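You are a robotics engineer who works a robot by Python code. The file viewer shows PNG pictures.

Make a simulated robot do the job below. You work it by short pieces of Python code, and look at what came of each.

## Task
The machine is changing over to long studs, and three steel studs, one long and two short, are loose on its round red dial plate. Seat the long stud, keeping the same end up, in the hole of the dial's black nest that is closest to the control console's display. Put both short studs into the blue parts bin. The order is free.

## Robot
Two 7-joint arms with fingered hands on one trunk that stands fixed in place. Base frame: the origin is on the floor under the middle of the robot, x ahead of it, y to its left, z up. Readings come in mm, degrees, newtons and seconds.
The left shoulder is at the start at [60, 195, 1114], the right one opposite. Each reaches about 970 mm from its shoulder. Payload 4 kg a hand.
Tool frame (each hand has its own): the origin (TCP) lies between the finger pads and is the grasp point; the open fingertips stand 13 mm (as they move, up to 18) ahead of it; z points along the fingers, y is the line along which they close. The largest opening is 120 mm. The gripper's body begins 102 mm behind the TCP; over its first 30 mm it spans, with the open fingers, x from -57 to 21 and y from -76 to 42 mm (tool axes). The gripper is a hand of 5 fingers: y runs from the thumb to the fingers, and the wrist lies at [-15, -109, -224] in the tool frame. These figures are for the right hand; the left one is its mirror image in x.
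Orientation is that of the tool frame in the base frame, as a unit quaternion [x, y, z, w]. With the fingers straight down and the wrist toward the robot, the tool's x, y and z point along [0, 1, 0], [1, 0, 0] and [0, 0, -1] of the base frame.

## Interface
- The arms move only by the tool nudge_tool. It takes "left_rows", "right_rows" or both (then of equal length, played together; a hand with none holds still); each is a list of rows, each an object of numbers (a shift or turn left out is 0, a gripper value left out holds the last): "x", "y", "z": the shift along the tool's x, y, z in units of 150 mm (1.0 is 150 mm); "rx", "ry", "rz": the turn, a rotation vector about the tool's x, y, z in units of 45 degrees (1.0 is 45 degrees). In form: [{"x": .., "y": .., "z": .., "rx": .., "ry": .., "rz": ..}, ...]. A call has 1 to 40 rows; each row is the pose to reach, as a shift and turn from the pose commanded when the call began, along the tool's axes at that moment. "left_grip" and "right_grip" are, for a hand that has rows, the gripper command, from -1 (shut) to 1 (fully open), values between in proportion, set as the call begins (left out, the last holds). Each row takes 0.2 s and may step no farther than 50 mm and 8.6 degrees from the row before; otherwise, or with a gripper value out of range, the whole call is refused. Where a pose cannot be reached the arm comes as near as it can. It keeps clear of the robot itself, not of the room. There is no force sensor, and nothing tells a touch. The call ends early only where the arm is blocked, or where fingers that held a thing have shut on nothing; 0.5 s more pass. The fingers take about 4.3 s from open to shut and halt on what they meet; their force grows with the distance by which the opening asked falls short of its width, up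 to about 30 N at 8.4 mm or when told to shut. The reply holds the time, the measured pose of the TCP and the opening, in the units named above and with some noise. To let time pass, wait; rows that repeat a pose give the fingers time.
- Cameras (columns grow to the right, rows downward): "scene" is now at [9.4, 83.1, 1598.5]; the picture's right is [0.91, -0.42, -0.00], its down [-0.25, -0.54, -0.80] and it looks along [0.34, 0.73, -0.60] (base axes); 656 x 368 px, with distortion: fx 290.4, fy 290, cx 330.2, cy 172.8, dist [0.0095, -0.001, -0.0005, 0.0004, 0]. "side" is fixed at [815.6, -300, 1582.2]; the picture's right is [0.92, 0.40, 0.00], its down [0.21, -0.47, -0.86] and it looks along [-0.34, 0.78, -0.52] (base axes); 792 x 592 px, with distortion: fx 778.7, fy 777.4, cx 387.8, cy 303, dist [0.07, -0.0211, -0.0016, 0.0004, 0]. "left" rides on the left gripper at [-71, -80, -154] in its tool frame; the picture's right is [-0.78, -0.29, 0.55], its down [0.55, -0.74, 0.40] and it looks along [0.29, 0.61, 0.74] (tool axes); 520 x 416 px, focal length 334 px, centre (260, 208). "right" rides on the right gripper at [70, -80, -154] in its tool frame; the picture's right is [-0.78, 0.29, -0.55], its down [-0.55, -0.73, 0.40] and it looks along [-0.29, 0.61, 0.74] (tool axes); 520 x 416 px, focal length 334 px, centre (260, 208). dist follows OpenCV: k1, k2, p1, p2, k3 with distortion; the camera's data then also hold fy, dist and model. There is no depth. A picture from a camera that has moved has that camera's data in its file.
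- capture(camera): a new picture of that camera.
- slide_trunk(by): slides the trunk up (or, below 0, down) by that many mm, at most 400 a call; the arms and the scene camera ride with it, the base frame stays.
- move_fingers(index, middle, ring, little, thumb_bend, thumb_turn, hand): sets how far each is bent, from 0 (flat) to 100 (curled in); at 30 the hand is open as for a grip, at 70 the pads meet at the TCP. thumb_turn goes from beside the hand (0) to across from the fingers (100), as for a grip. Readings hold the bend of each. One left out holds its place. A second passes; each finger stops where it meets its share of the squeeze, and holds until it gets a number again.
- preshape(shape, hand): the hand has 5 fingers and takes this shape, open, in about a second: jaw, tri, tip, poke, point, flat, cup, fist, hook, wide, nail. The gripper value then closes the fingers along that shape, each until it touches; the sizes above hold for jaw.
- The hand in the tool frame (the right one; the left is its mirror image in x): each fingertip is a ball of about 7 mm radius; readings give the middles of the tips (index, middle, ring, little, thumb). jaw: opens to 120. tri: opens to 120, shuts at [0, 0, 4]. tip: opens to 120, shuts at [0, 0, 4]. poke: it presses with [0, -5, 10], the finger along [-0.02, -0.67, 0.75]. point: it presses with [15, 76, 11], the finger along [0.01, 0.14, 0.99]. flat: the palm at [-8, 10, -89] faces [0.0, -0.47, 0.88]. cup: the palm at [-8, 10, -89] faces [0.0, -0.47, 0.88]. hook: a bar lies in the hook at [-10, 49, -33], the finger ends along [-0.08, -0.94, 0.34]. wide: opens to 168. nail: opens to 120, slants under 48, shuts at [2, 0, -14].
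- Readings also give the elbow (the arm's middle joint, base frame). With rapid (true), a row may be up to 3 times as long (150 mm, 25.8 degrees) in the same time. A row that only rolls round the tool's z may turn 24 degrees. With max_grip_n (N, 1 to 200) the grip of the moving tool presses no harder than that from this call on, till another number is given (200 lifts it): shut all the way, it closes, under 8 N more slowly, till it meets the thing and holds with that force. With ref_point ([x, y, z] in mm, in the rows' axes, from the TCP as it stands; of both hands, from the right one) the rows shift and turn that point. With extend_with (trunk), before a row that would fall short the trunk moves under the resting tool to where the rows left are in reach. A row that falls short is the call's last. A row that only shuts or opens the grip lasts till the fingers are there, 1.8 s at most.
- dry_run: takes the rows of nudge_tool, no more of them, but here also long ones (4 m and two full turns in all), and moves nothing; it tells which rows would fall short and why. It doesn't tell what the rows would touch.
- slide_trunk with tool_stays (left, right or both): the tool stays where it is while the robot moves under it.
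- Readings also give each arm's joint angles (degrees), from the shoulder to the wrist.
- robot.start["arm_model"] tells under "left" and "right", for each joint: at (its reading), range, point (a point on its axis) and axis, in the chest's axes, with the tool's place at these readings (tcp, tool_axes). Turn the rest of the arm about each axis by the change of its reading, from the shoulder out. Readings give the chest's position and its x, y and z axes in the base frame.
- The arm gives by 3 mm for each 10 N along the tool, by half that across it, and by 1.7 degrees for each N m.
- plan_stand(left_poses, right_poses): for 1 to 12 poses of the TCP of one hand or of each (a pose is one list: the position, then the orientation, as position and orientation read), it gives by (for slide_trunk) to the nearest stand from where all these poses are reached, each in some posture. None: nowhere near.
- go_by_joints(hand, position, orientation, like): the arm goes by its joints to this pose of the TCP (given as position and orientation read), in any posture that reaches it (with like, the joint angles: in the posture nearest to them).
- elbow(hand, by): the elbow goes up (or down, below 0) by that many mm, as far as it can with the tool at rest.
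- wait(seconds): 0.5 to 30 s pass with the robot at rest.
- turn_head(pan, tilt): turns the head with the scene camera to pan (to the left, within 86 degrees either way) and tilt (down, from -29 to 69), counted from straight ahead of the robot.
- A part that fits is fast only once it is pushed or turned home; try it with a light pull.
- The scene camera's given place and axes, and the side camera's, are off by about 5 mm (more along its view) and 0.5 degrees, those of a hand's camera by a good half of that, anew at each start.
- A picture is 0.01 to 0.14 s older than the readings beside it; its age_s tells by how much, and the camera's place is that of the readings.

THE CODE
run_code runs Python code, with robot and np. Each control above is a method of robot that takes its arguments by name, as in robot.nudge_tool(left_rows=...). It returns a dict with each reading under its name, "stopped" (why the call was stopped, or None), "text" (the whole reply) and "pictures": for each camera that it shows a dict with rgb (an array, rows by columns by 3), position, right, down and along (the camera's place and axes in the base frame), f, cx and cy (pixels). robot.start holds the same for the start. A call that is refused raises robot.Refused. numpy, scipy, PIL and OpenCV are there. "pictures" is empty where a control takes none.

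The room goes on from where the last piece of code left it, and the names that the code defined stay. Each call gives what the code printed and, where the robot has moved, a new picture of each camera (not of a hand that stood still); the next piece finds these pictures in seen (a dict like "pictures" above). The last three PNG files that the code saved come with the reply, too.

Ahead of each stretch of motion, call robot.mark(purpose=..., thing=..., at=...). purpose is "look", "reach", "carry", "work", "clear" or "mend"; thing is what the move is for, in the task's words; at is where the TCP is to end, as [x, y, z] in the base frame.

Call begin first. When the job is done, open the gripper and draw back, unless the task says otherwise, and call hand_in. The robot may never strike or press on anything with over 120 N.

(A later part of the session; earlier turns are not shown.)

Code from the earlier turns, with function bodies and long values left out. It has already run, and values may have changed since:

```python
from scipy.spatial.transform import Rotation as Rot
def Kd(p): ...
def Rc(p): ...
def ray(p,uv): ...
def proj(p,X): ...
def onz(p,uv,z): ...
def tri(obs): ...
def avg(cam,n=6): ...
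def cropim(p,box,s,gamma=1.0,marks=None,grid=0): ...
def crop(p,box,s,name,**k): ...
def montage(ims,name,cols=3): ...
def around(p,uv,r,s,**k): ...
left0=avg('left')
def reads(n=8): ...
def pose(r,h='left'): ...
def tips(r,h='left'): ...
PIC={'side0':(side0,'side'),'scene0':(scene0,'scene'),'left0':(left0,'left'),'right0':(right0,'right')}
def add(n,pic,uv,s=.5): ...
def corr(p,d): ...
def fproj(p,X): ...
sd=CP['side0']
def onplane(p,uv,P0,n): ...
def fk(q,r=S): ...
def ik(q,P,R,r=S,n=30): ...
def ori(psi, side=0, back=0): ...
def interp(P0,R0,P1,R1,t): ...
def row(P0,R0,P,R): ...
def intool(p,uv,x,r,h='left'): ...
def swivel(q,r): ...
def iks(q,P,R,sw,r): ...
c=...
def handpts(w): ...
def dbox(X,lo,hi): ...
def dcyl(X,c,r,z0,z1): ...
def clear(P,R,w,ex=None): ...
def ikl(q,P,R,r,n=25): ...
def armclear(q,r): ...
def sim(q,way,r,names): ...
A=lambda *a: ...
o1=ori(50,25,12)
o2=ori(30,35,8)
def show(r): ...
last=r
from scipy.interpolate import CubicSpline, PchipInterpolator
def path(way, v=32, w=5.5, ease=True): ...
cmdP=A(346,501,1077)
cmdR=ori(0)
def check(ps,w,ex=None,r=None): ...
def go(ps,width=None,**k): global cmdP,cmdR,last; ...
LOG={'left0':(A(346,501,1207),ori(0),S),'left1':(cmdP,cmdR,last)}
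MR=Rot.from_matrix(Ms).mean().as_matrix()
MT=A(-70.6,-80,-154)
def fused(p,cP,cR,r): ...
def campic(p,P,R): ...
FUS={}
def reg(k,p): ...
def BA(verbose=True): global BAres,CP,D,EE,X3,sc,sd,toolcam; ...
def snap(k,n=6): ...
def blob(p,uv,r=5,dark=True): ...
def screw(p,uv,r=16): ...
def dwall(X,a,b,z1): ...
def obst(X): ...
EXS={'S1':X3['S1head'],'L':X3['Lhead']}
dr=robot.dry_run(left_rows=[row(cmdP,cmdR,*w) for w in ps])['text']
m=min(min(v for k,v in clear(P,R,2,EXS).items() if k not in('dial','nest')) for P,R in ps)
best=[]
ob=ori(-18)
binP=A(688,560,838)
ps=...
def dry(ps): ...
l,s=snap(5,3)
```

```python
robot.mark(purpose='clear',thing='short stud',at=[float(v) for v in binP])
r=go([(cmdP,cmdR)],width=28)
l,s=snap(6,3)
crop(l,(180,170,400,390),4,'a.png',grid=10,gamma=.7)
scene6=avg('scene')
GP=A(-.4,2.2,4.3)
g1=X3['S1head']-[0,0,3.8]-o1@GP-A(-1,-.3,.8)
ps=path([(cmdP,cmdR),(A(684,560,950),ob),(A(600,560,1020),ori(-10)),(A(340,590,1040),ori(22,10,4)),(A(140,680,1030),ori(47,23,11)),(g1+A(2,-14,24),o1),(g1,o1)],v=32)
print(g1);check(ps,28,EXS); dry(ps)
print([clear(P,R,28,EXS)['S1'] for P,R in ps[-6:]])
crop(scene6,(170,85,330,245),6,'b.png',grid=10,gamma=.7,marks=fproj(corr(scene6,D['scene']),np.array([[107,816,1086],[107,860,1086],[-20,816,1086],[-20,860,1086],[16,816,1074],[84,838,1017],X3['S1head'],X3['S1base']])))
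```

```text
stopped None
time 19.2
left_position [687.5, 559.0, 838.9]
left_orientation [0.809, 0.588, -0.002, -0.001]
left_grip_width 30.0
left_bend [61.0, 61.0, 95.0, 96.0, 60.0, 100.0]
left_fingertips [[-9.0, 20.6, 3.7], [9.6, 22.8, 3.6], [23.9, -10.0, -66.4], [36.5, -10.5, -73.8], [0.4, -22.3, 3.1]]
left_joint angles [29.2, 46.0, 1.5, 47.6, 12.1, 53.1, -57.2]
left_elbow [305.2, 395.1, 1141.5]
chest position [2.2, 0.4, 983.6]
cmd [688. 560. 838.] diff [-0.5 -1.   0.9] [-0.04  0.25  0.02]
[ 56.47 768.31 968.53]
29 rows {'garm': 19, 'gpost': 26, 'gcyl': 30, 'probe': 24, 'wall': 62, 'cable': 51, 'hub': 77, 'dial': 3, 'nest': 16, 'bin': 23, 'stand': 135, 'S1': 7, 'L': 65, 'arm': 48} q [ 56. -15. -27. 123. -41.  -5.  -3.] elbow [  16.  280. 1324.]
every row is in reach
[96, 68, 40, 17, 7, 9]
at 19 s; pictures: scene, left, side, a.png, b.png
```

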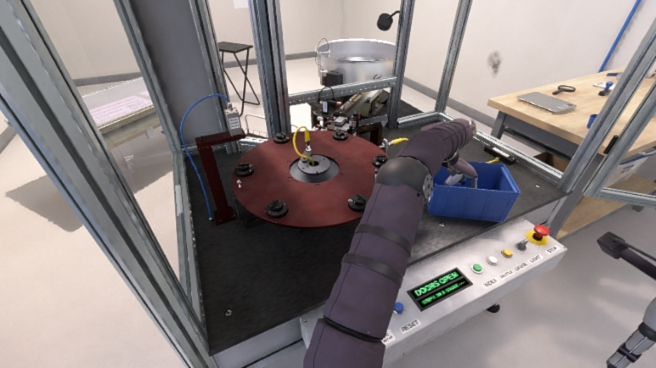

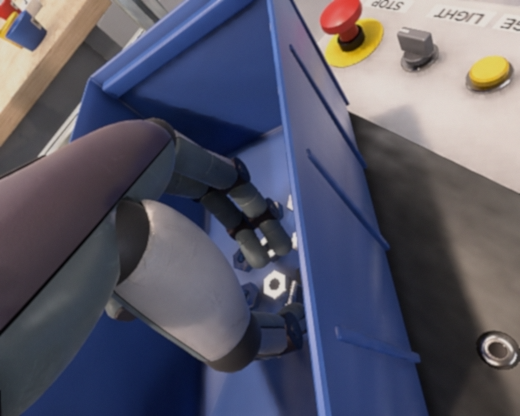

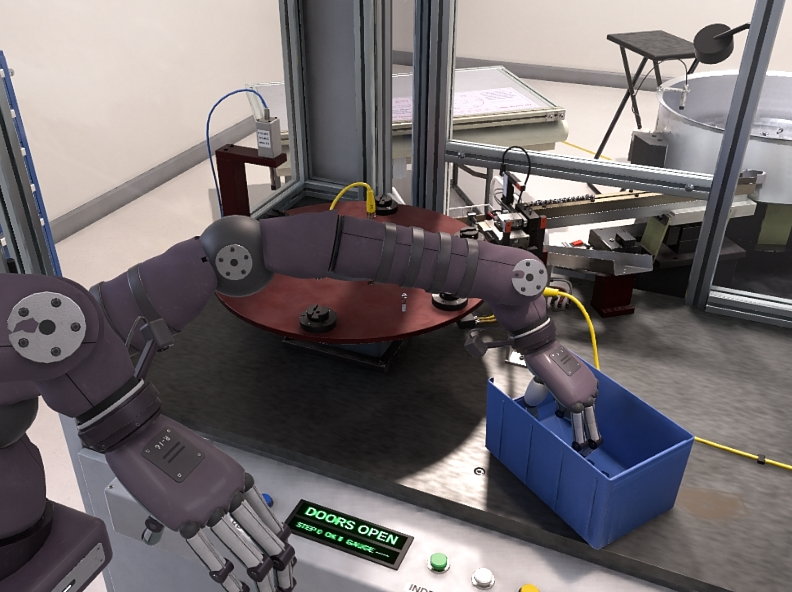

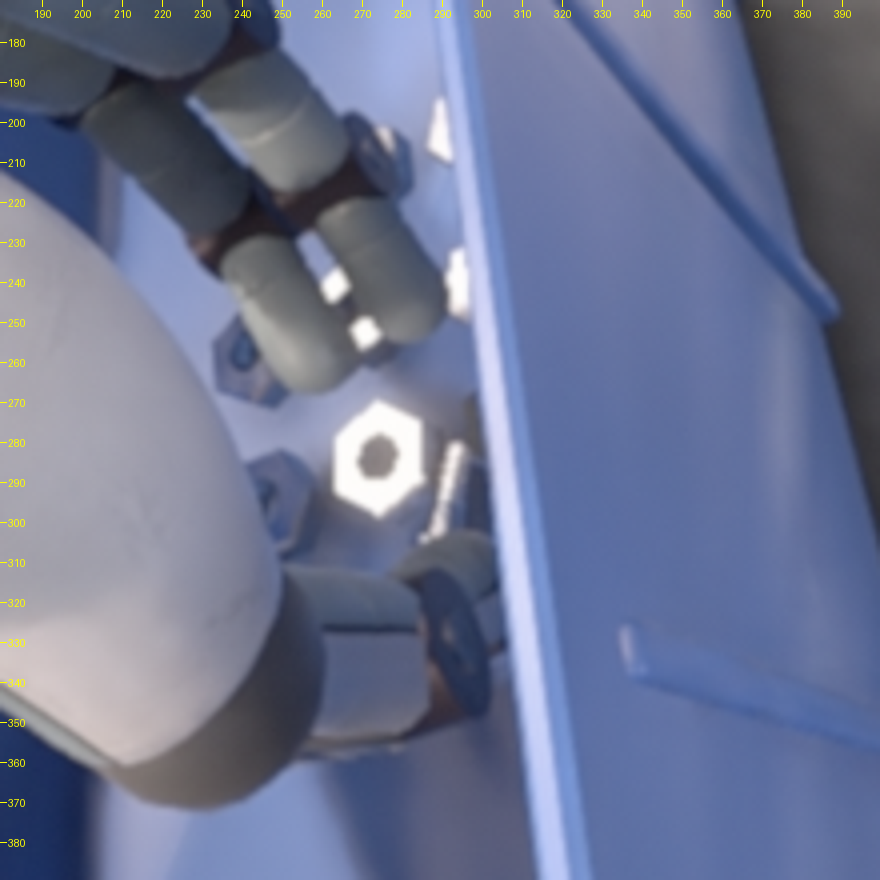

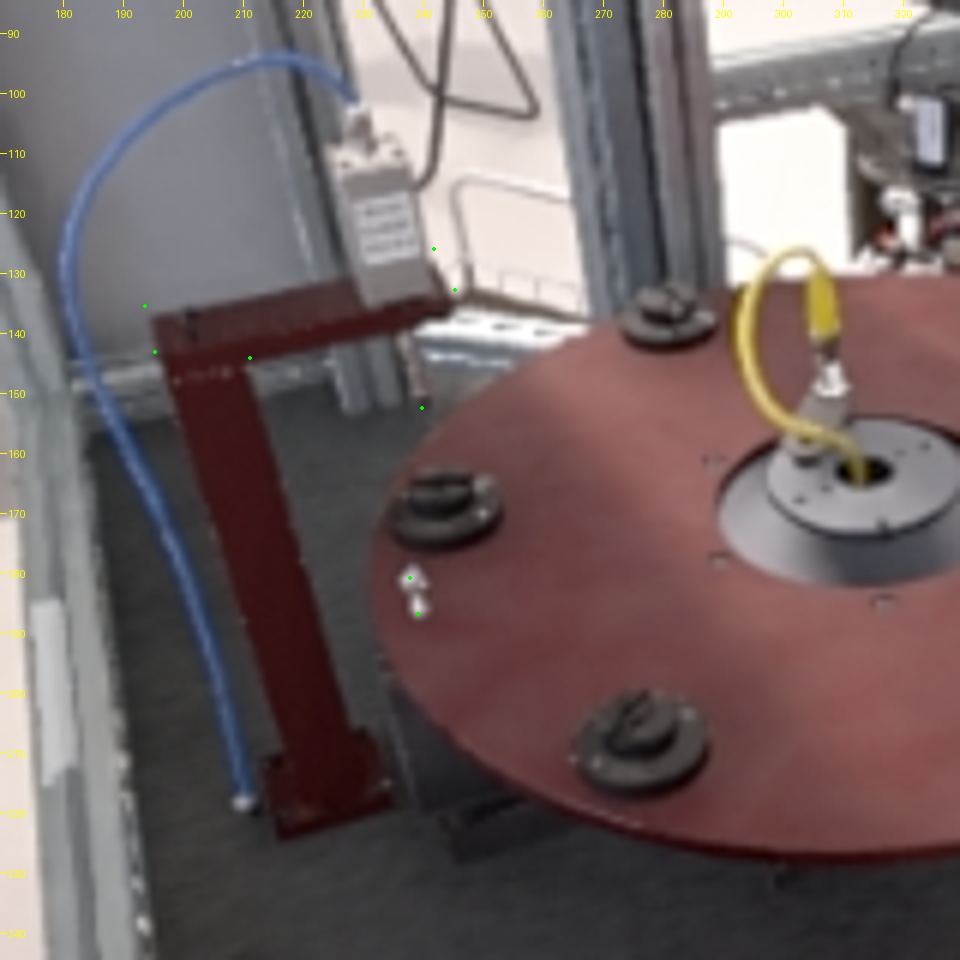

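```python
def path(way,v=32,w=5.5,ei=3,eo=3):
    L=[max(np.linalg.norm(b[0]-a[0])/v,np.degrees(Rot.from_matrix(a[1].T@b[1]).magnitude())/w,1e-3) for a,b in zip(way[:-1],way[1:])]
    s=np.r_[0,np.cumsum(L)]; Rb=way[0][1]
    f=PchipInterpolator(s,np.array([np.r_[P,Rot.from_matrix(Rb.T@R).as_rotvec()] for P,R in way]))
    ss=np.linspace(0,s[-1],400);Y=f(ss); d=np.diff(Y,axis=0)
    c=np.r_[0,np.cumsum(np.maximum(np.linalg.norm(d[:,:3],axis=1)/v,np.degrees(np.linalg.norm(d[:,3:],axis=1))/w)+1e-9)]
    n=1
    while True:
        wt=np.minimum(np.minimum(np.arange(1,n+1)/ei,np.arange(n,0,-1)/eo),1)
        if wt.sum()>=c[-1]: break
        n+=1
    u=np.cumsum(wt)/wt.sum()*c[-1]
    return [(y[:3],Rb@Rot.from_rotvec(y[3:]).as_matrix()) for y in f(np.interp(u,c,ss))]
o1=ori(48,25,10)
g1=X3['S1head']-[0,0,3.5]-o1@GP-A(-1,-.3,.8)
ps=path([(cmdP,cmdR),(A(684,560,950),ob),(A(600,560,1020),ori(-10)),(A(340,590,1040),ori(22,10,4)),(A(130,680,1028),ori(46,24,10)),(g1+A(2,-15,26),o1),(g1,o1)],v=34,eo=7)
check(ps,28,EXS); assert dry(ps)
robot.mark(purpose='reach',thing='short stud',at=[float(v) for v in g1])
r=go(ps)
l,s=snap(7)
crop(l,(220,210,360,350),7,'a.png',grid=10,gamma=.7,marks=np.vstack([fproj(toolcam,np.array(last['left_fingertips'])),fproj(l,np.vstack([X3['S1head'],X3['S1base']]))]))
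crop(s,(200,140,290,250),8,'b.png',grid=10,gamma=.7,marks=proj(sd,tips(last)))
```

```text
30 rows {'garm': 17, 'gpost': 26, 'gcyl': 27, 'probe': 24, 'wall': 61, 'cable': 58, 'hub': 79, 'dial': 4, 'nest': 15, 'bin': 23, 'stand': 135, 'S1': 7, 'L': 64, 'arm': 39} q [ 43. -17. -37. 121. -38.   1. -10.] elbow [  -5.  282. 1320.]
every row is in reach
stopped None
time 25.7
left_position [55.3, 767.6, 971.5]
left_orientation [0.331, 0.915, 0.157, -0.171]
left_grip_width 30.3
left_bend [61.0, 61.0, 95.0, 96.0, 60.0, 100.0]
left_fingertips [[-9.0, 20.6, 3.7], [9.6, 22.8, 3.6], [24.0, -11.2, -64.8], [38.5, -10.8, -73.8], [0.4, -22.3, 3.1]]
left_joint angles [44.3, -17.0, -35.3, 121.0, -33.9, 1.3, -13.6]
left_elbow [-7.3, 279.2, 1321.3]
chest position [1.1, 0.7, 984.8]
cmd [ 56.44 768.43 968.93] diff [-1.14 -0.83  2.57] [0.03 0.01 0.  ]
at 26 s; pictures: scene, left, side, a.png, b.png
```

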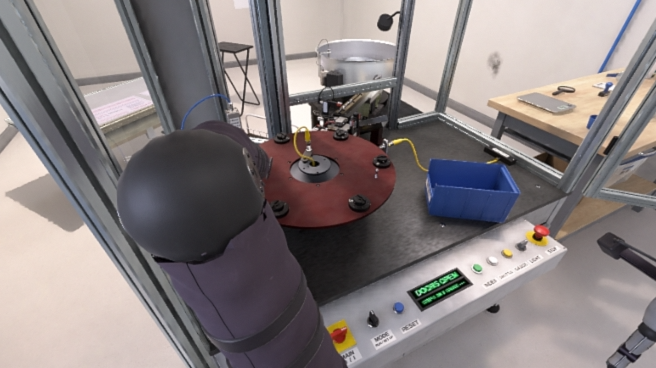

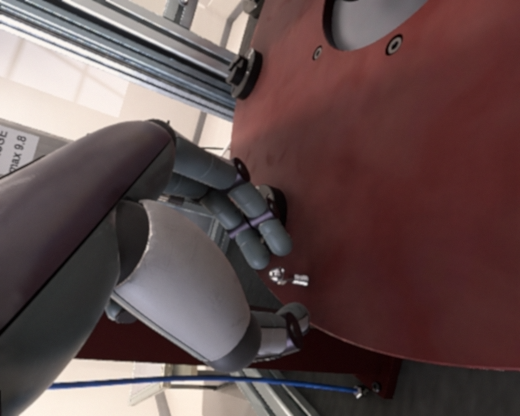

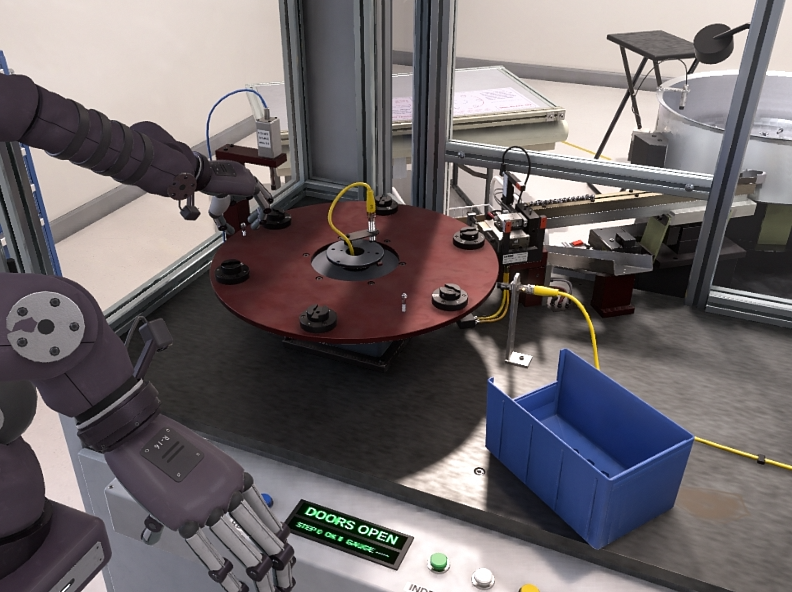

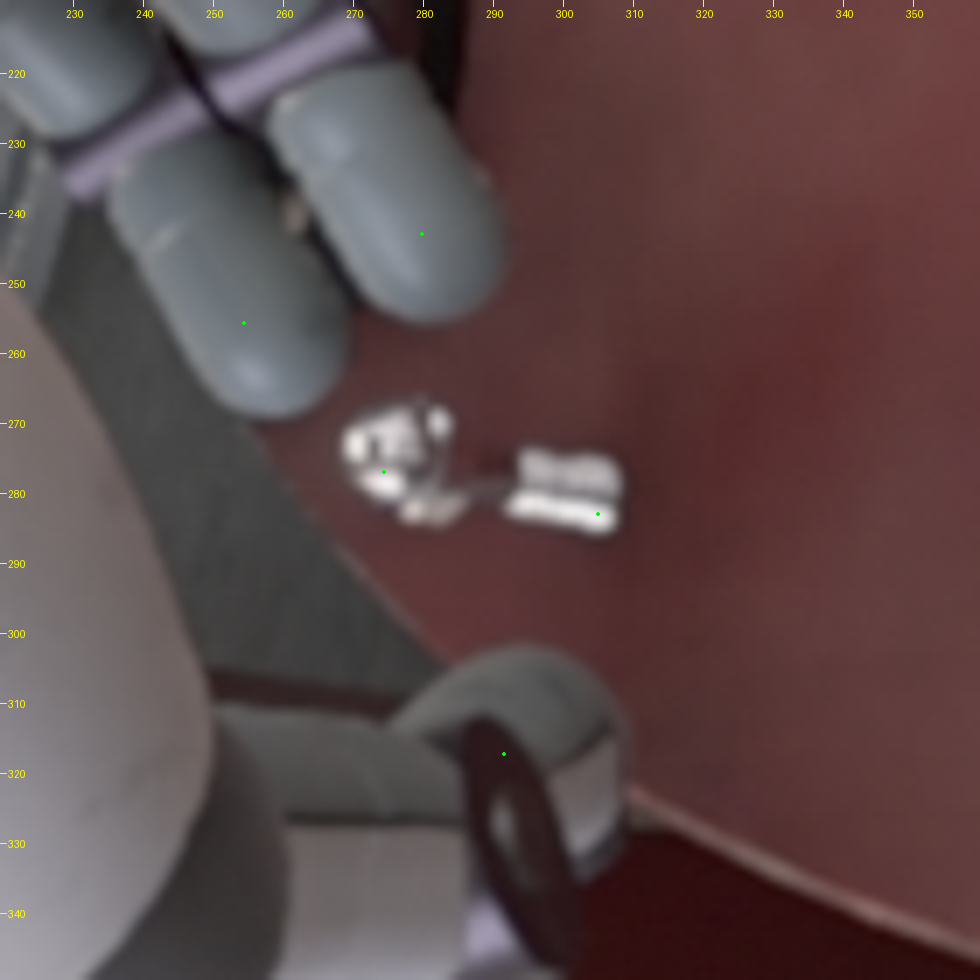

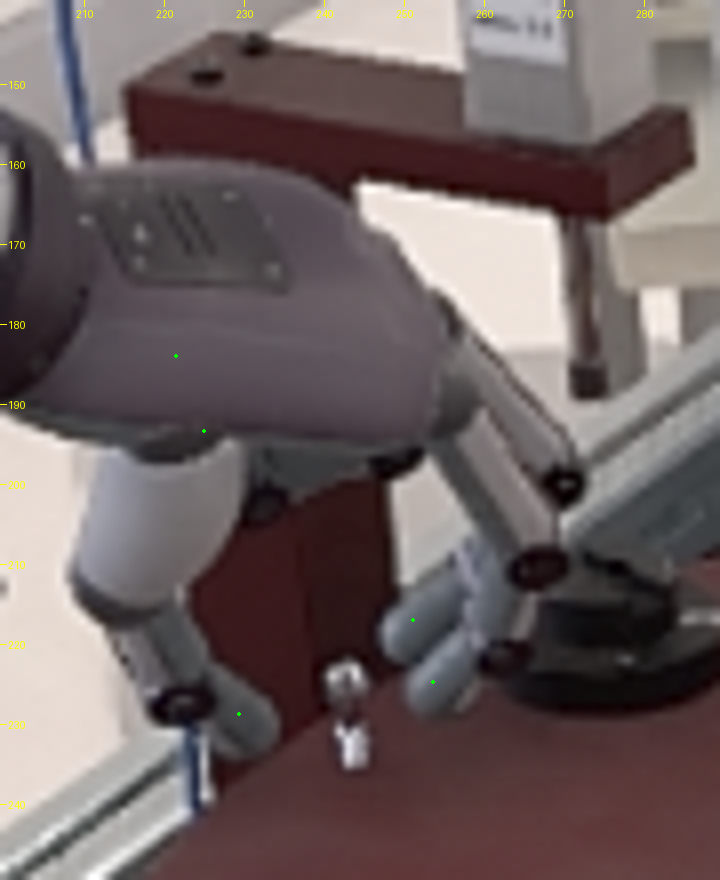

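```python
for n in ['sc1','sc6']:
    pr=fproj(l,X3[n]); uv=screw(l,pr); print(n,pr,uv); add(n,'left7',uv)
add('S1head','left7',(274.8,274.3));add('S1base','left7',(305.2,280.5))
print('stud in tool',FUS['left7'][1].T@(onz(l,(274.8,274.3),X3['S1head'][2])-[0,0,3.5]-FUS['left7'][0]))
r=go([(cmdP,cmdR)],width=0,max_grip_n=8)
l,s=snap(8)
crop(l,(220,210,360,350),7,'a.png',grid=10,gamma=.7,marks=np.vstack([fproj(toolcam,np.array(last['left_fingertips']))]))
crop(s,(210,195,280,250),12,'b.png',grid=10,gamma=.7)
```

```text
sc1 [393.55  46.57] [394.19  44.74]
sc6 [316.85  53.92] [317.31  52.67]
stud in tool [-1.37  2.66  4.46]
stopped None
time 27.9
left_position [55.4, 767.5, 971.4]
left_orientation [0.331, 0.915, 0.157, -0.171]
left_grip_width 2.4
left_bend [70.0, 70.0, 100.0, 100.0, 69.0, 100.0]
left_fingertips [[-8.0, 5.9, 3.6], [9.2, 5.6, 3.8], [24.8, -8.2, -74.8], [37.7, -8.1, -81.0], [-0.1, -6.6, 3.4]]
left_joint angles [44.3, -16.9, -35.2, 121.0, -33.9, 1.3, -13.6]
left_elbow [-7.3, 279.2, 1321.3]
chest position [1.1, 0.7, 984.8]
cmd [ 56.44 768.43 968.93] diff [-1.04 -0.93  2.47] [0.03 0.01 0.  ]
at 28 s; pictures: scene, left, side, a.png, b.png
```

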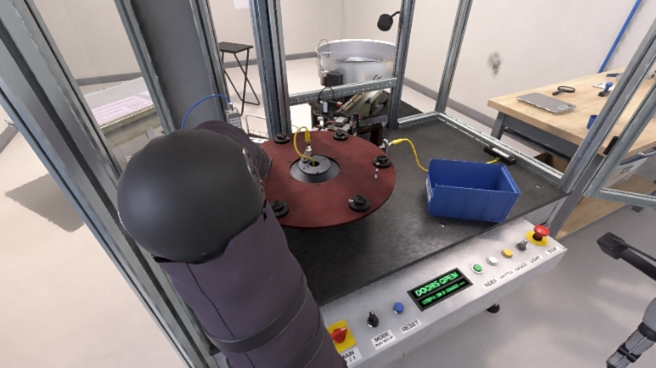

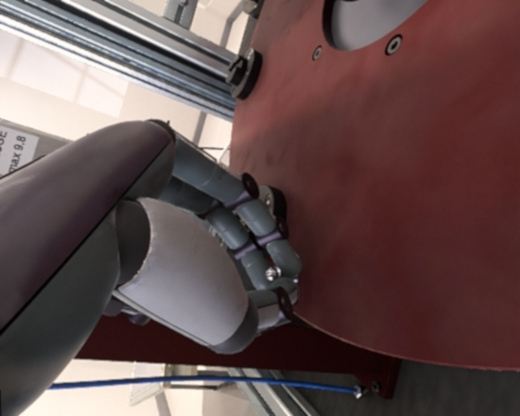

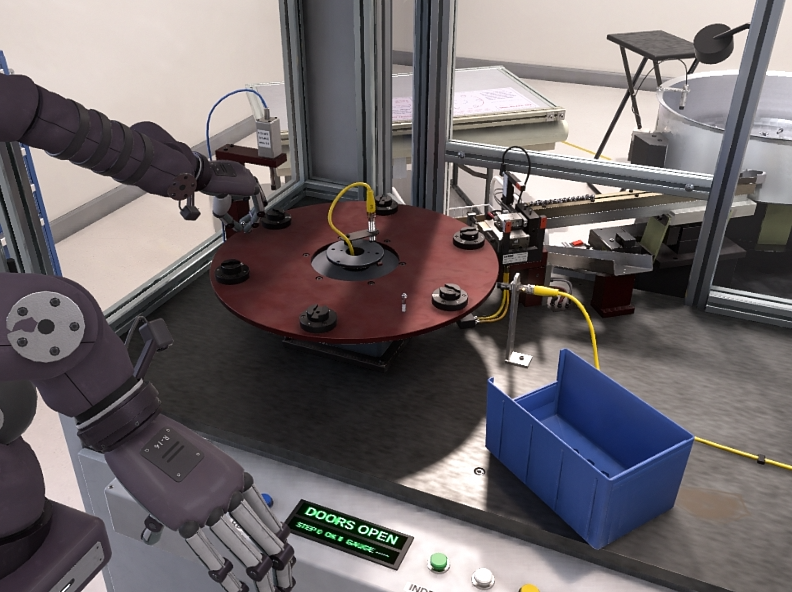

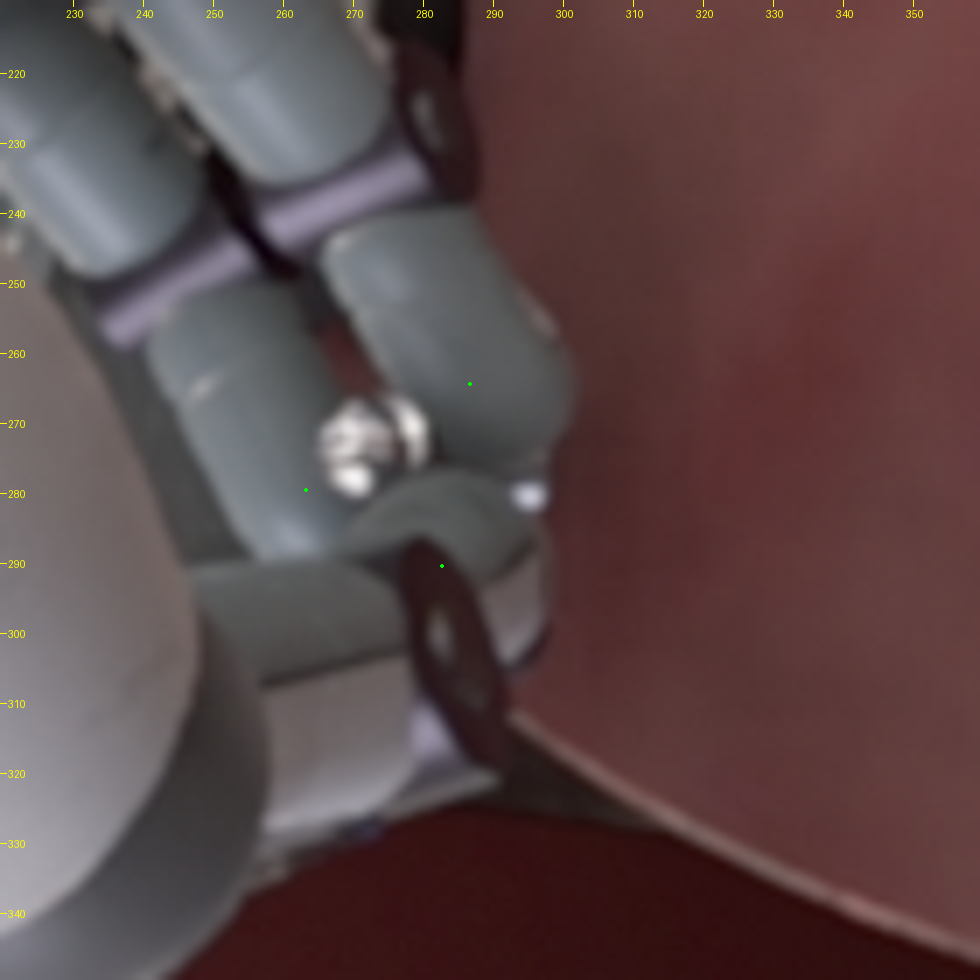

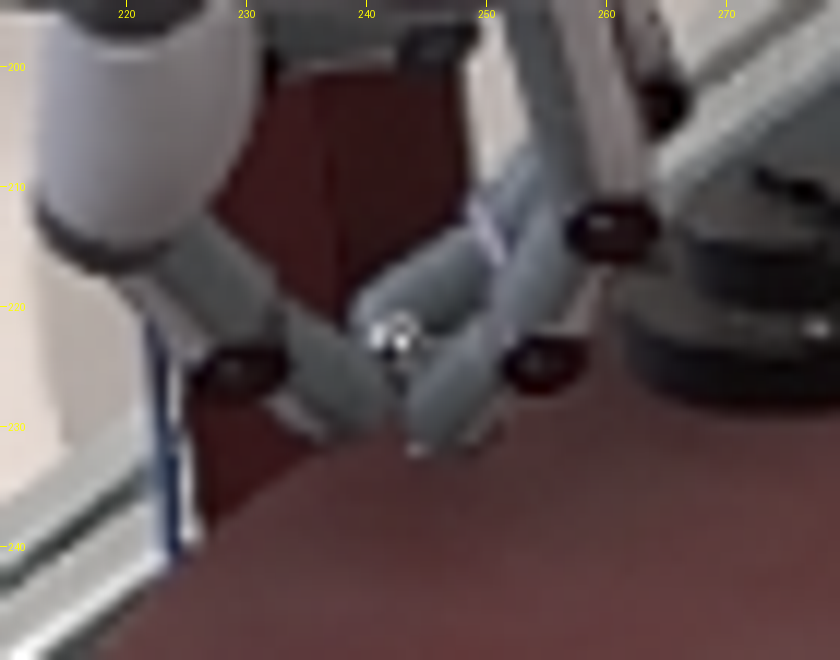

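```python
print('ball in tool',onplane(toolcam,(271,273.5),A(-.4,0,0),A(1,0,0)), FUS['left8'][1].T@(tri([(l,(271,273.5)),(sd,(242.3,223))])[0]-FUS['left8'][0]))
binP2=A(672,573,838); EXS={'L':X3['Lhead']}
ps=path([(cmdP,cmdR),(cmdP+A(4,-20,22),o1),(A(130,680,1028),ori(46,24,10)),(A(340,590,1040),ori(20,10,4)),(A(590,570,1020),ori(-12)),(A(668,573,950),ob),(binP2,ob)],v=34,ei=4,eo=4)
check(ps,2,EXS); c=clear(binP2,ob,30)['bin']; print(c); assert dry(ps) and c>=15
robot.mark(purpose='carry',thing='short stud',at=[float(v) for v in binP2])
r=go(ps)
l,s=snap(9,3)
crop(l,(200,200,360,360),6,'a.png',grid=10,gamma=.7)
```

```text
ball in tool [-0.4   1.83 -4.41] [-0.49  1.8  -4.02]
28 rows {'garm': 20, 'gpost': 30, 'gcyl': 30, 'probe': 31, 'wall': 61, 'cable': 62, 'hub': 86, 'dial': 12, 'nest': 28, 'bin': 15, 'stand': 120, 'L': 65, 'arm': 44} q [ 27.  46.  -7.  47.  21.  55. -62.] elbow [ 307.  394. 1143.]
13
every row is in reach
Traceback (most recent call last):
  File "code28", line 4, in <module>
    check(ps,2,EXS); c=clear(binP2,ob,30)['bin']; print(c); assert dry(ps) and c>=15
                                                                   ^^^^^^^^^^^^^^^^^
AssertionError
at 28 s; pictures: scene, side
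```

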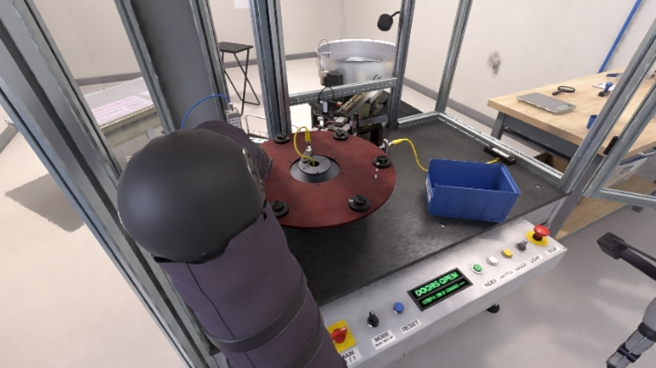

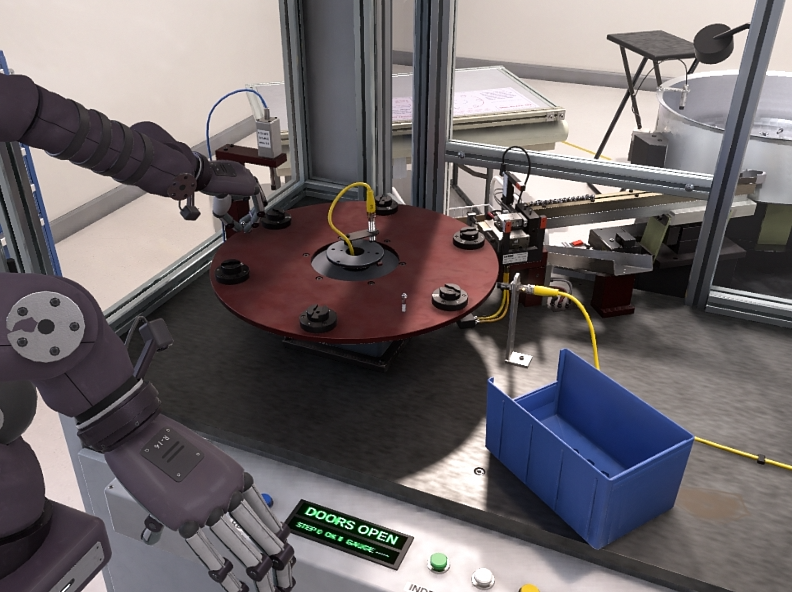

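```python
binP2=A(678,568,834)
ps=path([(cmdP,cmdR),(cmdP+A(4,-20,22),o1),(A(130,680,1028),ori(46,24,10)),(A(340,590,1040),ori(20,10,4)),(A(595,568,1020),ori(-12)),(A(675,568,950),ob),(binP2,ob)],v=34,ei=4,eo=4)
check(ps,2,EXS); c=clear(binP2,ob,30)['bin']; print(c); assert dry(ps) and c>=15
robot.mark(purpose='carry',thing='short stud',at=[float(v) for v in binP2])
r=go(ps)
l,s=snap(9,3)
crop(l,(200,200,360,360),6,'a.png',grid=10,gamma=.7)
```

```text
29 rows {'garm': 20, 'gpost': 30, 'gcyl': 30, 'probe': 30, 'wall': 61, 'cable': 62, 'hub': 87, 'dial': 12, 'nest': 27, 'bin': 22, 'stand': 124, 'L': 65, 'arm': 44} q [ 27.  47.  -6.  47.  20.  54. -62.] elbow [ 310.  393. 1139.]
21
every row is in reach
stopped None
time 34.2
left_position [676.0, 567.5, 835.1]
left_orientation [0.81, 0.587, -0.002, -0.003]
left_grip_width 0.0
left_bend [70.0, 70.0, 100.0, 100.0, 71.0, 100.0]
left_fingertips [[-8.3, 5.8, 5.6], [9.2, 5.6, 3.8], [24.1, -5.4, -78.0], [37.7, -7.0, -83.1], [-0.5, -6.6, 2.5]]
left_joint angles [28.1, 45.6, -3.7, 48.6, 17.6, 53.3, -60.8]
left_elbow [302.7, 395.2, 1146.2]
chest position [1.4, 1.1, 983.3]
cmd [678. 568. 834.] diff [-2.  -0.5  1.1] [ 0.14  0.39 -0.14]
at 34 s; pictures: scene, left, side, a.png
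```

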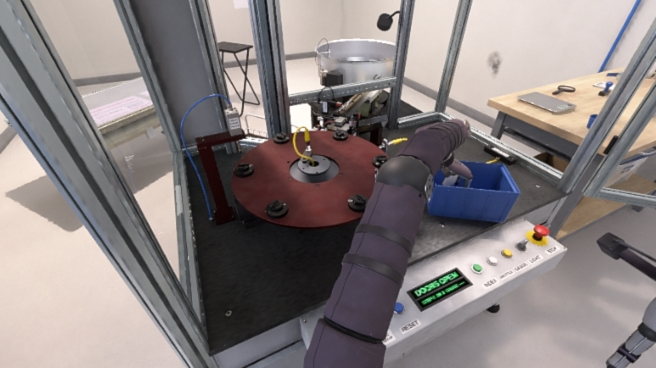

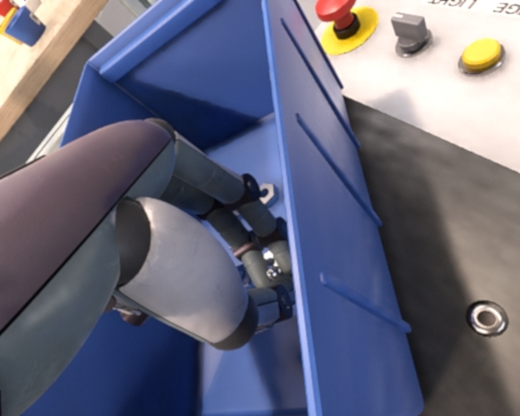

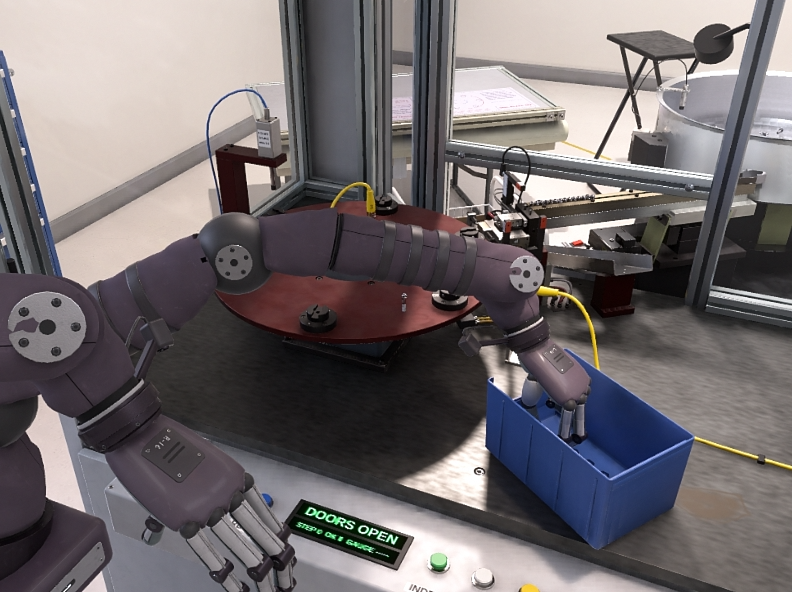

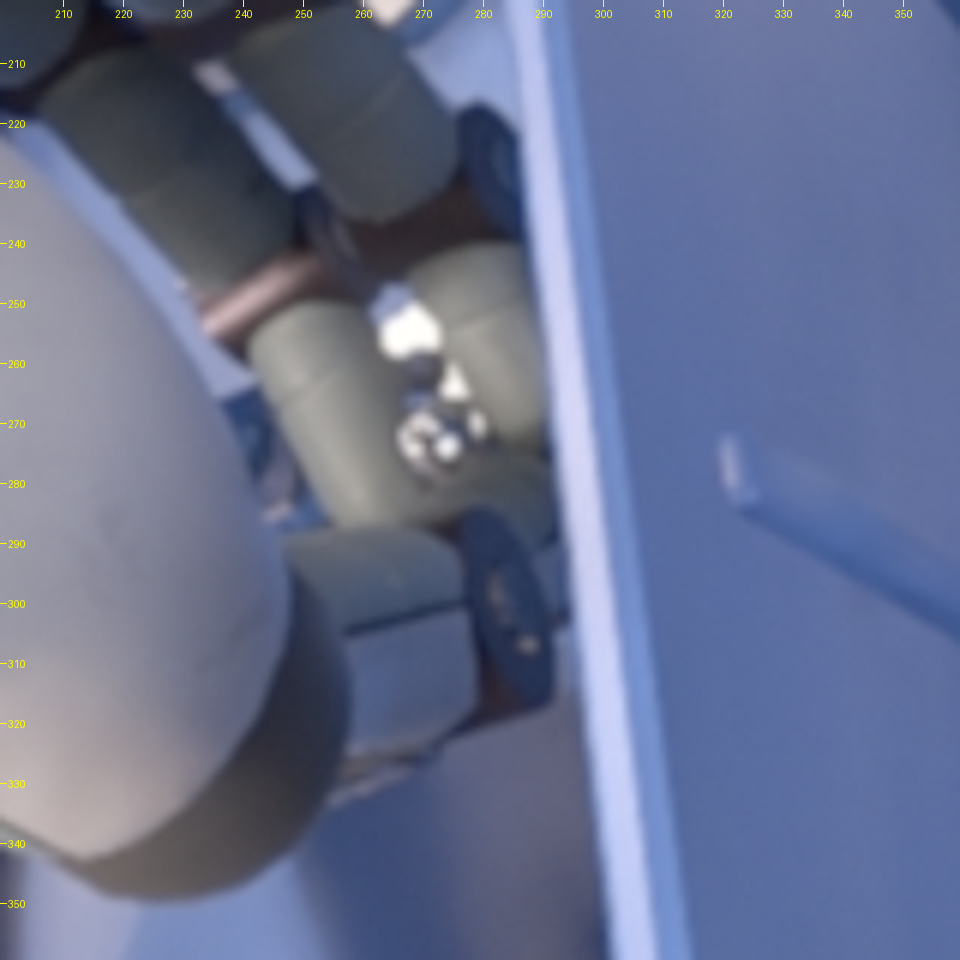

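```python
upP=A(645,578,1005)
robot.mark(purpose='clear',thing='short stud',at=[float(v) for v in upP])
r=go([(cmdP,cmdR)],width=26)
ps=path([(cmdP,cmdR),(A(674,569,940),ob),(upP,ori(-12))],v=34); check(ps,28,EXS)
r=go(ps)
l,s=snap(10,6)
crop(l,(280,200,460,380),6,'a.png',grid=10,gamma=.8)
```

```text
stopped None
time 35.2
left_position [676.1, 567.5, 835.0]
left_orientation [0.81, 0.587, -0.002, -0.003]
left_grip_width 26.0
left_bend [61.0, 61.0, 95.0, 96.0, 62.0, 100.0]
left_fingertips [[-7.9, 20.8, 4.3], [8.1, 21.0, 5.6], [24.3, -9.7, -66.0], [37.7, -10.6, -73.0], [0.0, -20.8, 3.8]]
left_joint angles [28.1, 45.6, -3.7, 48.6, 17.6, 53.2, -60.8]
left_elbow [302.7, 395.2, 1146.2]
chest position [1.4, 1.1, 983.3]
cmd [678. 568. 834.] diff [-1.9 -0.5  1. ] [ 0.14  0.39 -0.14]
8 rows {'garm': 449, 'gpost': 532, 'gcyl': 436, 'probe': 477, 'wall': 582, 'cable': 255, 'hub': 247, 'dial': 93, 'nest': 95, 'bin': 22, 'stand': 126, 'L': 126, 'arm': 213} q [ 23.  35.  -7.  42.  13.  67. -48.] elbow [ 273.  377. 1200.]
stopped None
time 37.3
left_position [644.4, 574.7, 1004.6]
left_orientation [0.778, 0.628, 0.0, 0.0]
left_grip_width 25.7
left_bend [61.0, 61.0, 95.0, 96.0, 62.0, 100.0]
left_fingertips [[-8.7, 20.7, 4.8], [8.0, 20.0, 5.4], [24.3, -9.7, -66.0], [37.7, -10.6, -73.0], [0.0, -20.8, 3.8]]
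left_joint angles [23.4, 34.3, -6.3, 43.2, 12.2, 66.1, -47.5]
left_elbow [265.2, 374.6, 1204.7]
chest position [1.3, 1.0, 983.2]
cmd [ 645.  578. 1005.] diff [-0.6 -3.3 -0.4] [ 0.    0.   -0.18]
at 37 s; pictures: scene, left, side, a.png
```

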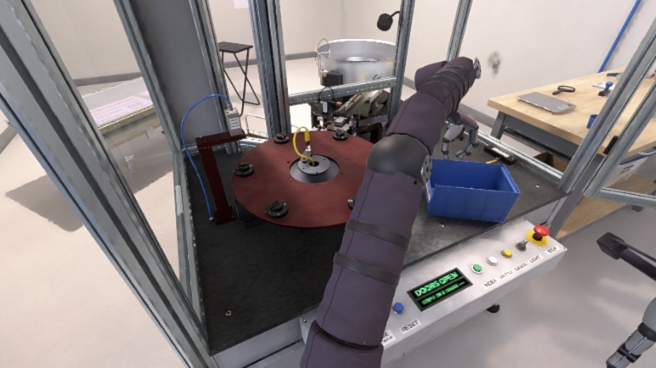

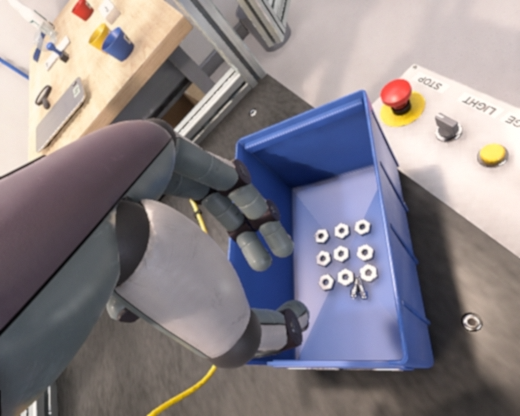

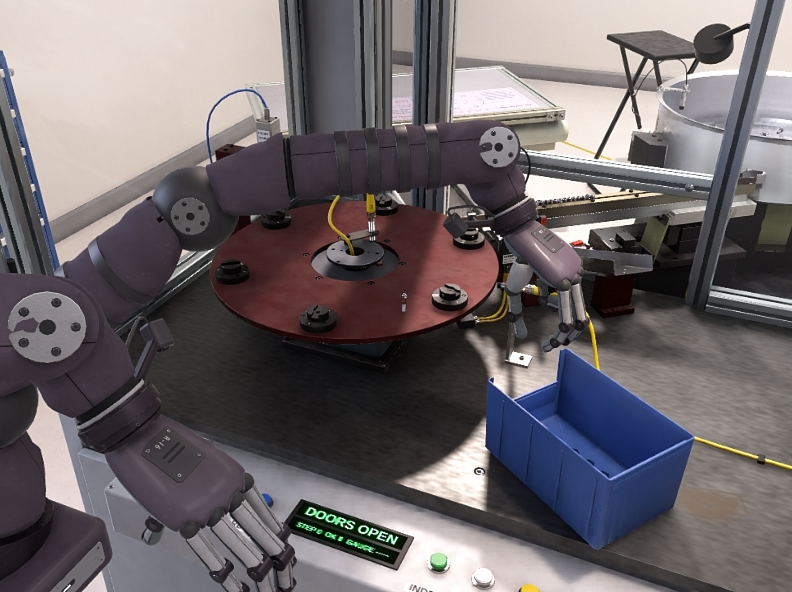

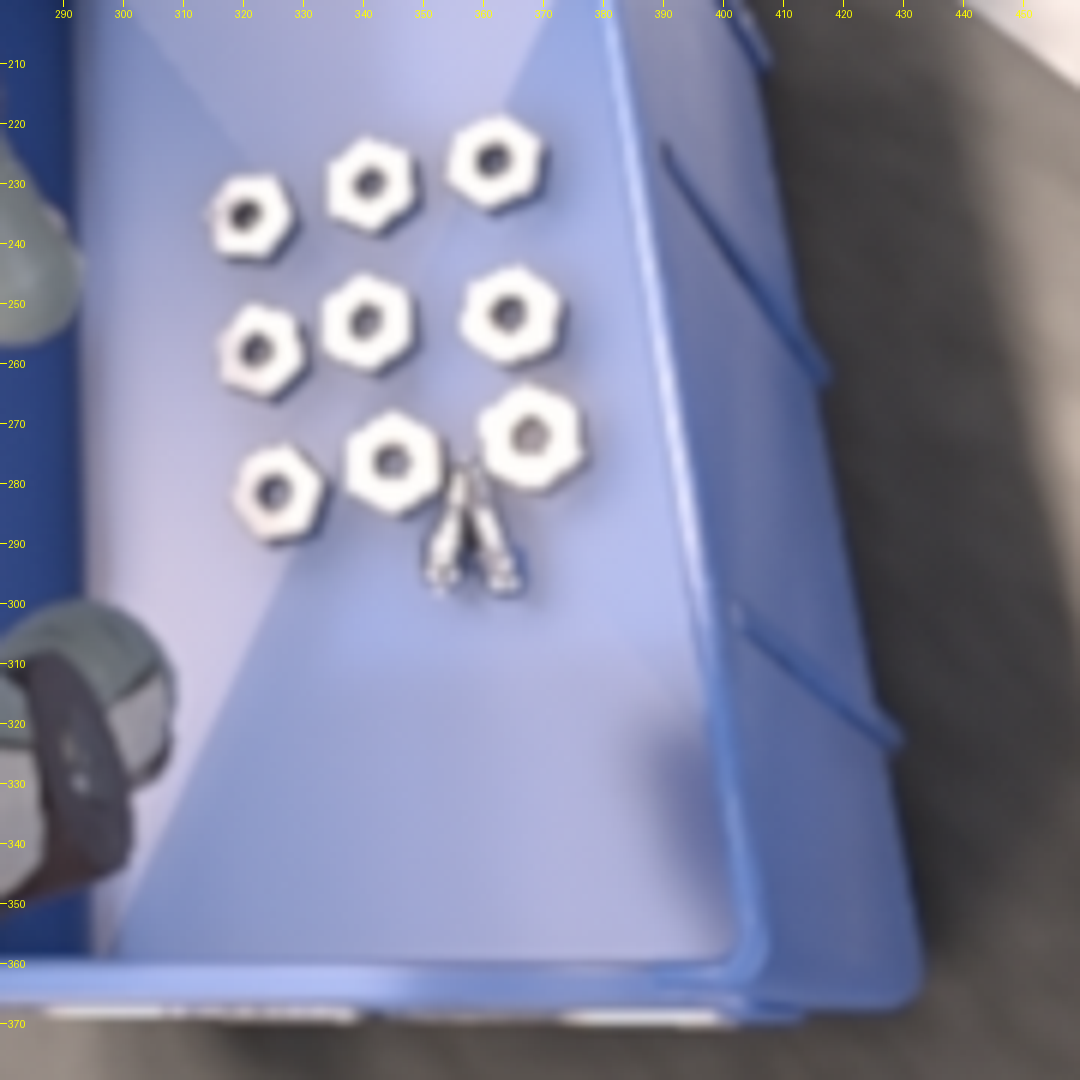

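```python
OFF=A(-1.2,-.6,1.0)
def fused(p,cP,cR,r):
    P1,R1=pose(r); R2=Rc(p).T@MR.T; R=Rot.from_matrix([cR,R1,R2]).mean([.2,1,1]).as_matrix(); P2=p['position']-R@MT
    return (.5*(cP+OFF)+P1+P2)/2.5,R
Ms=[];ts=[]
for k in [0,1,2,3,5,7,9,10]:
    p=globals()['left%d'%k]; P,R=pose(LOG['left%d'%k][2]); Ms.append(R.T@Rc(p).T); ts.append(R.T@(p['position']-P)); print(k,ts[-1],np.degrees(Rot.from_matrix(MR.T@Ms[-1]).as_rotvec()))
MR=Rot.from_matrix(Ms).mean().as_matrix(); MT=np.mean(ts,0)*.5+.5*A(-70.6,-80,-154); print(MT)
toolcam0=campic(left0,np.zeros(3),np.eye(3))
for k in list(PIC):
    if k.startswith('left'):
        if k in('left4','left6','left8','left9','left5'): del PIC[k]
        else: reg(k,globals()[k])
add('washer','left10',(471.3,322),1.);add('yellow','left10',(493,153),1.);add('estop','left10',(395.3,91.5),1.)
BA(['hole','Lbase','Lhead','S1head','S1base','washer','yellow','estop'])
oL=ori(-10); GP=A(0,2.2,4.3)
gL=X3['Lhead']-[0,0,4.0]-oL@GP-OFF
preL=gL+A(0,0,24)
ps=path([(cmdP,cmdR),(A(490,622,1032),oL),(preL+A(6,-2,18),oL),(preL,oL)],v=32,eo=6); check(ps,26,EXS); assert dry(ps)
robot.mark(purpose='reach',thing='long stud',at=[float(v) for v in gL])
r=go(ps)
l,s=snap(11)
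crop(l,(230,220,370,360),7,'a.png',grid=10,gamma=.7,marks=fproj(l,np.vstack([X3['Lhead'],X3['Lbase']])))
crop(s,(365,250,445,320),11,'b.png',grid=10,gamma=.7,marks=proj(sd,tips(last)))
```

```text
0 [ -70.2  -79.2 -152.4] [ 0.04 -0.04  0.01]
1 [ -68.72  -80.72 -154.79] [-0.06 -0.09 -0.02]
2 [ -70.02  -79.47 -154.54] [-0.04  0.04  0.04]
3 [ -70.12  -79.85 -154.43] [-0.08 -0.   -0.08]
5 [ -69.88  -81.17 -153.84] [ 0.08 -0.06  0.09]
7 [ -70.31  -78.44 -152.68] [ 0.13 -0.08  0.02]
9 [ -69.75  -79.88 -151.75] [ 0.13 -0.14  0.07]
10 [ -69.41  -81.29 -155.  ] [-0.13 -0.05  0.14]
[ -70.2   -80.   -153.84]
side [-1.09 -3.11 -0.56 -0.27 -0.19  0.16] +- [2.09 2.12 2.66 0.1  0.1  0.13]
scene [ 2.03 -0.03  6.02  0.37  0.32  0.37] +- [2.42 2.75 2.08 0.19 0.17 0.13]
left [-3.25  0.79 -3.69 -0.21  0.03 -0.03] +- [0.65 0.64 0.77 0.13 0.13 0.09]
right [-0.57  2.45 -0.74 -0.19 -0.04 -0.24] +- [2.   2.21 3.16 0.21 0.19 0.24]
yellow [713.63 359.3  774.72] +- [1.62 1.28 2.42] [0.2, 0.5, 0.3, 0.6, 1.0]
estop [850.62 362.42 801.89] +- [2.25 1.38 2.54] [0.2, 0.1, 0.2, 0.3, 0.3]
washer [599.1  509.35 798.51] +- [0.93 1.08 1.57] [0.1, 0.5, 0.3, 0.1, 0.4]
hole [321.01 561.08 968.5 ] +- [0.63 0.96 1.21] [0.1, 0.1, 0.1]
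Lbase [425.61 644.44 948.33] +- [0.72 1.04 0.87] [0.2, 0.3, 0.5]
Lhead [425.63 644.44 976.51] +- [0.73 1.05 1.18] [0.3, 0.1]
S1head [ 56.69 771.64 969.98] +- [0.72 1.38 0.84] [0.2, 0.1, 0.2]
S1base [ 56.66 771.63 948.46] +- [0.73 1.38 0.91] [0.2, 0.7, 1.1, 0.1]
known [[-0.4, -1.5], [-0.6, -0.0], [-0.1, 0.6], [0.3, -0.2], [0.3, -0.3], [0.1, 0.5], [-0.4, 0.4], [-0.2, 0.7], [0.6, -0.4]]
tool [[1.6, 0.5], [-1.4, -1.2], [0.0, 0.6]]
cost 26.28942450266554
{'left0': array([ 0.17, -0.09,  0.07, -0.  ,  0.04,  0.  ]), 'left1': array([-0.1 ,  0.27, -0.21, -0.02, -0.  ,  0.03]), 'left2': array([ 0.1 , -0.13, -0.03,  0.01,  0.  , -0.02]), 'left3': array([-0.04, -0.47, -0.03,  0.02,  0.  , -0.01]), 'left7': array([-0.02,  0.53,  0.02, -0.03, -0.  , -0.  ]), 'left10': array([-0.26, -0.06,  0.17,  0.01, -0.04, -0.01])}
12 rows {'garm': 237, 'gpost': 313, 'gcyl': 211, 'probe': 266, 'wall': 360, 'cable': 82, 'hub': 109, 'dial': 37, 'nest': 35, 'bin': 72, 'stand': 118, 'L': 13, 'arm': 166} q [ 38.  11. -12.  73.  24.  65. -70.] elbow [ 137.  376. 1278.]
every row is in reach
stopped None
time 40.1
left_position [424.9, 644.6, 999.6]
left_orientation [0.767, 0.642, 0.0, -0.001]
left_grip_width 25.7
left_bend [61.0, 61.0, 95.0, 96.0, 62.0, 100.0]
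left_fingertips [[-8.7, 20.7, 4.8], [8.0, 20.0, 5.4], [24.3, -9.7, -66.0], [37.7, -10.6, -73.0], [0.0, -20.8, 3.8]]
left_joint angles [37.6, 10.1, -11.8, 74.1, 23.7, 64.1, -69.7]
left_elbow [134.0, 373.2, 1283.3]
chest position [0.7, 1.5, 985.1]
cmd [424.66 645.43 999.81] diff [ 0.24 -0.83 -0.21] [ 0.09  0.07 -0.14]
at 40 s; pictures: scene, left, side, a.png, b.png
```

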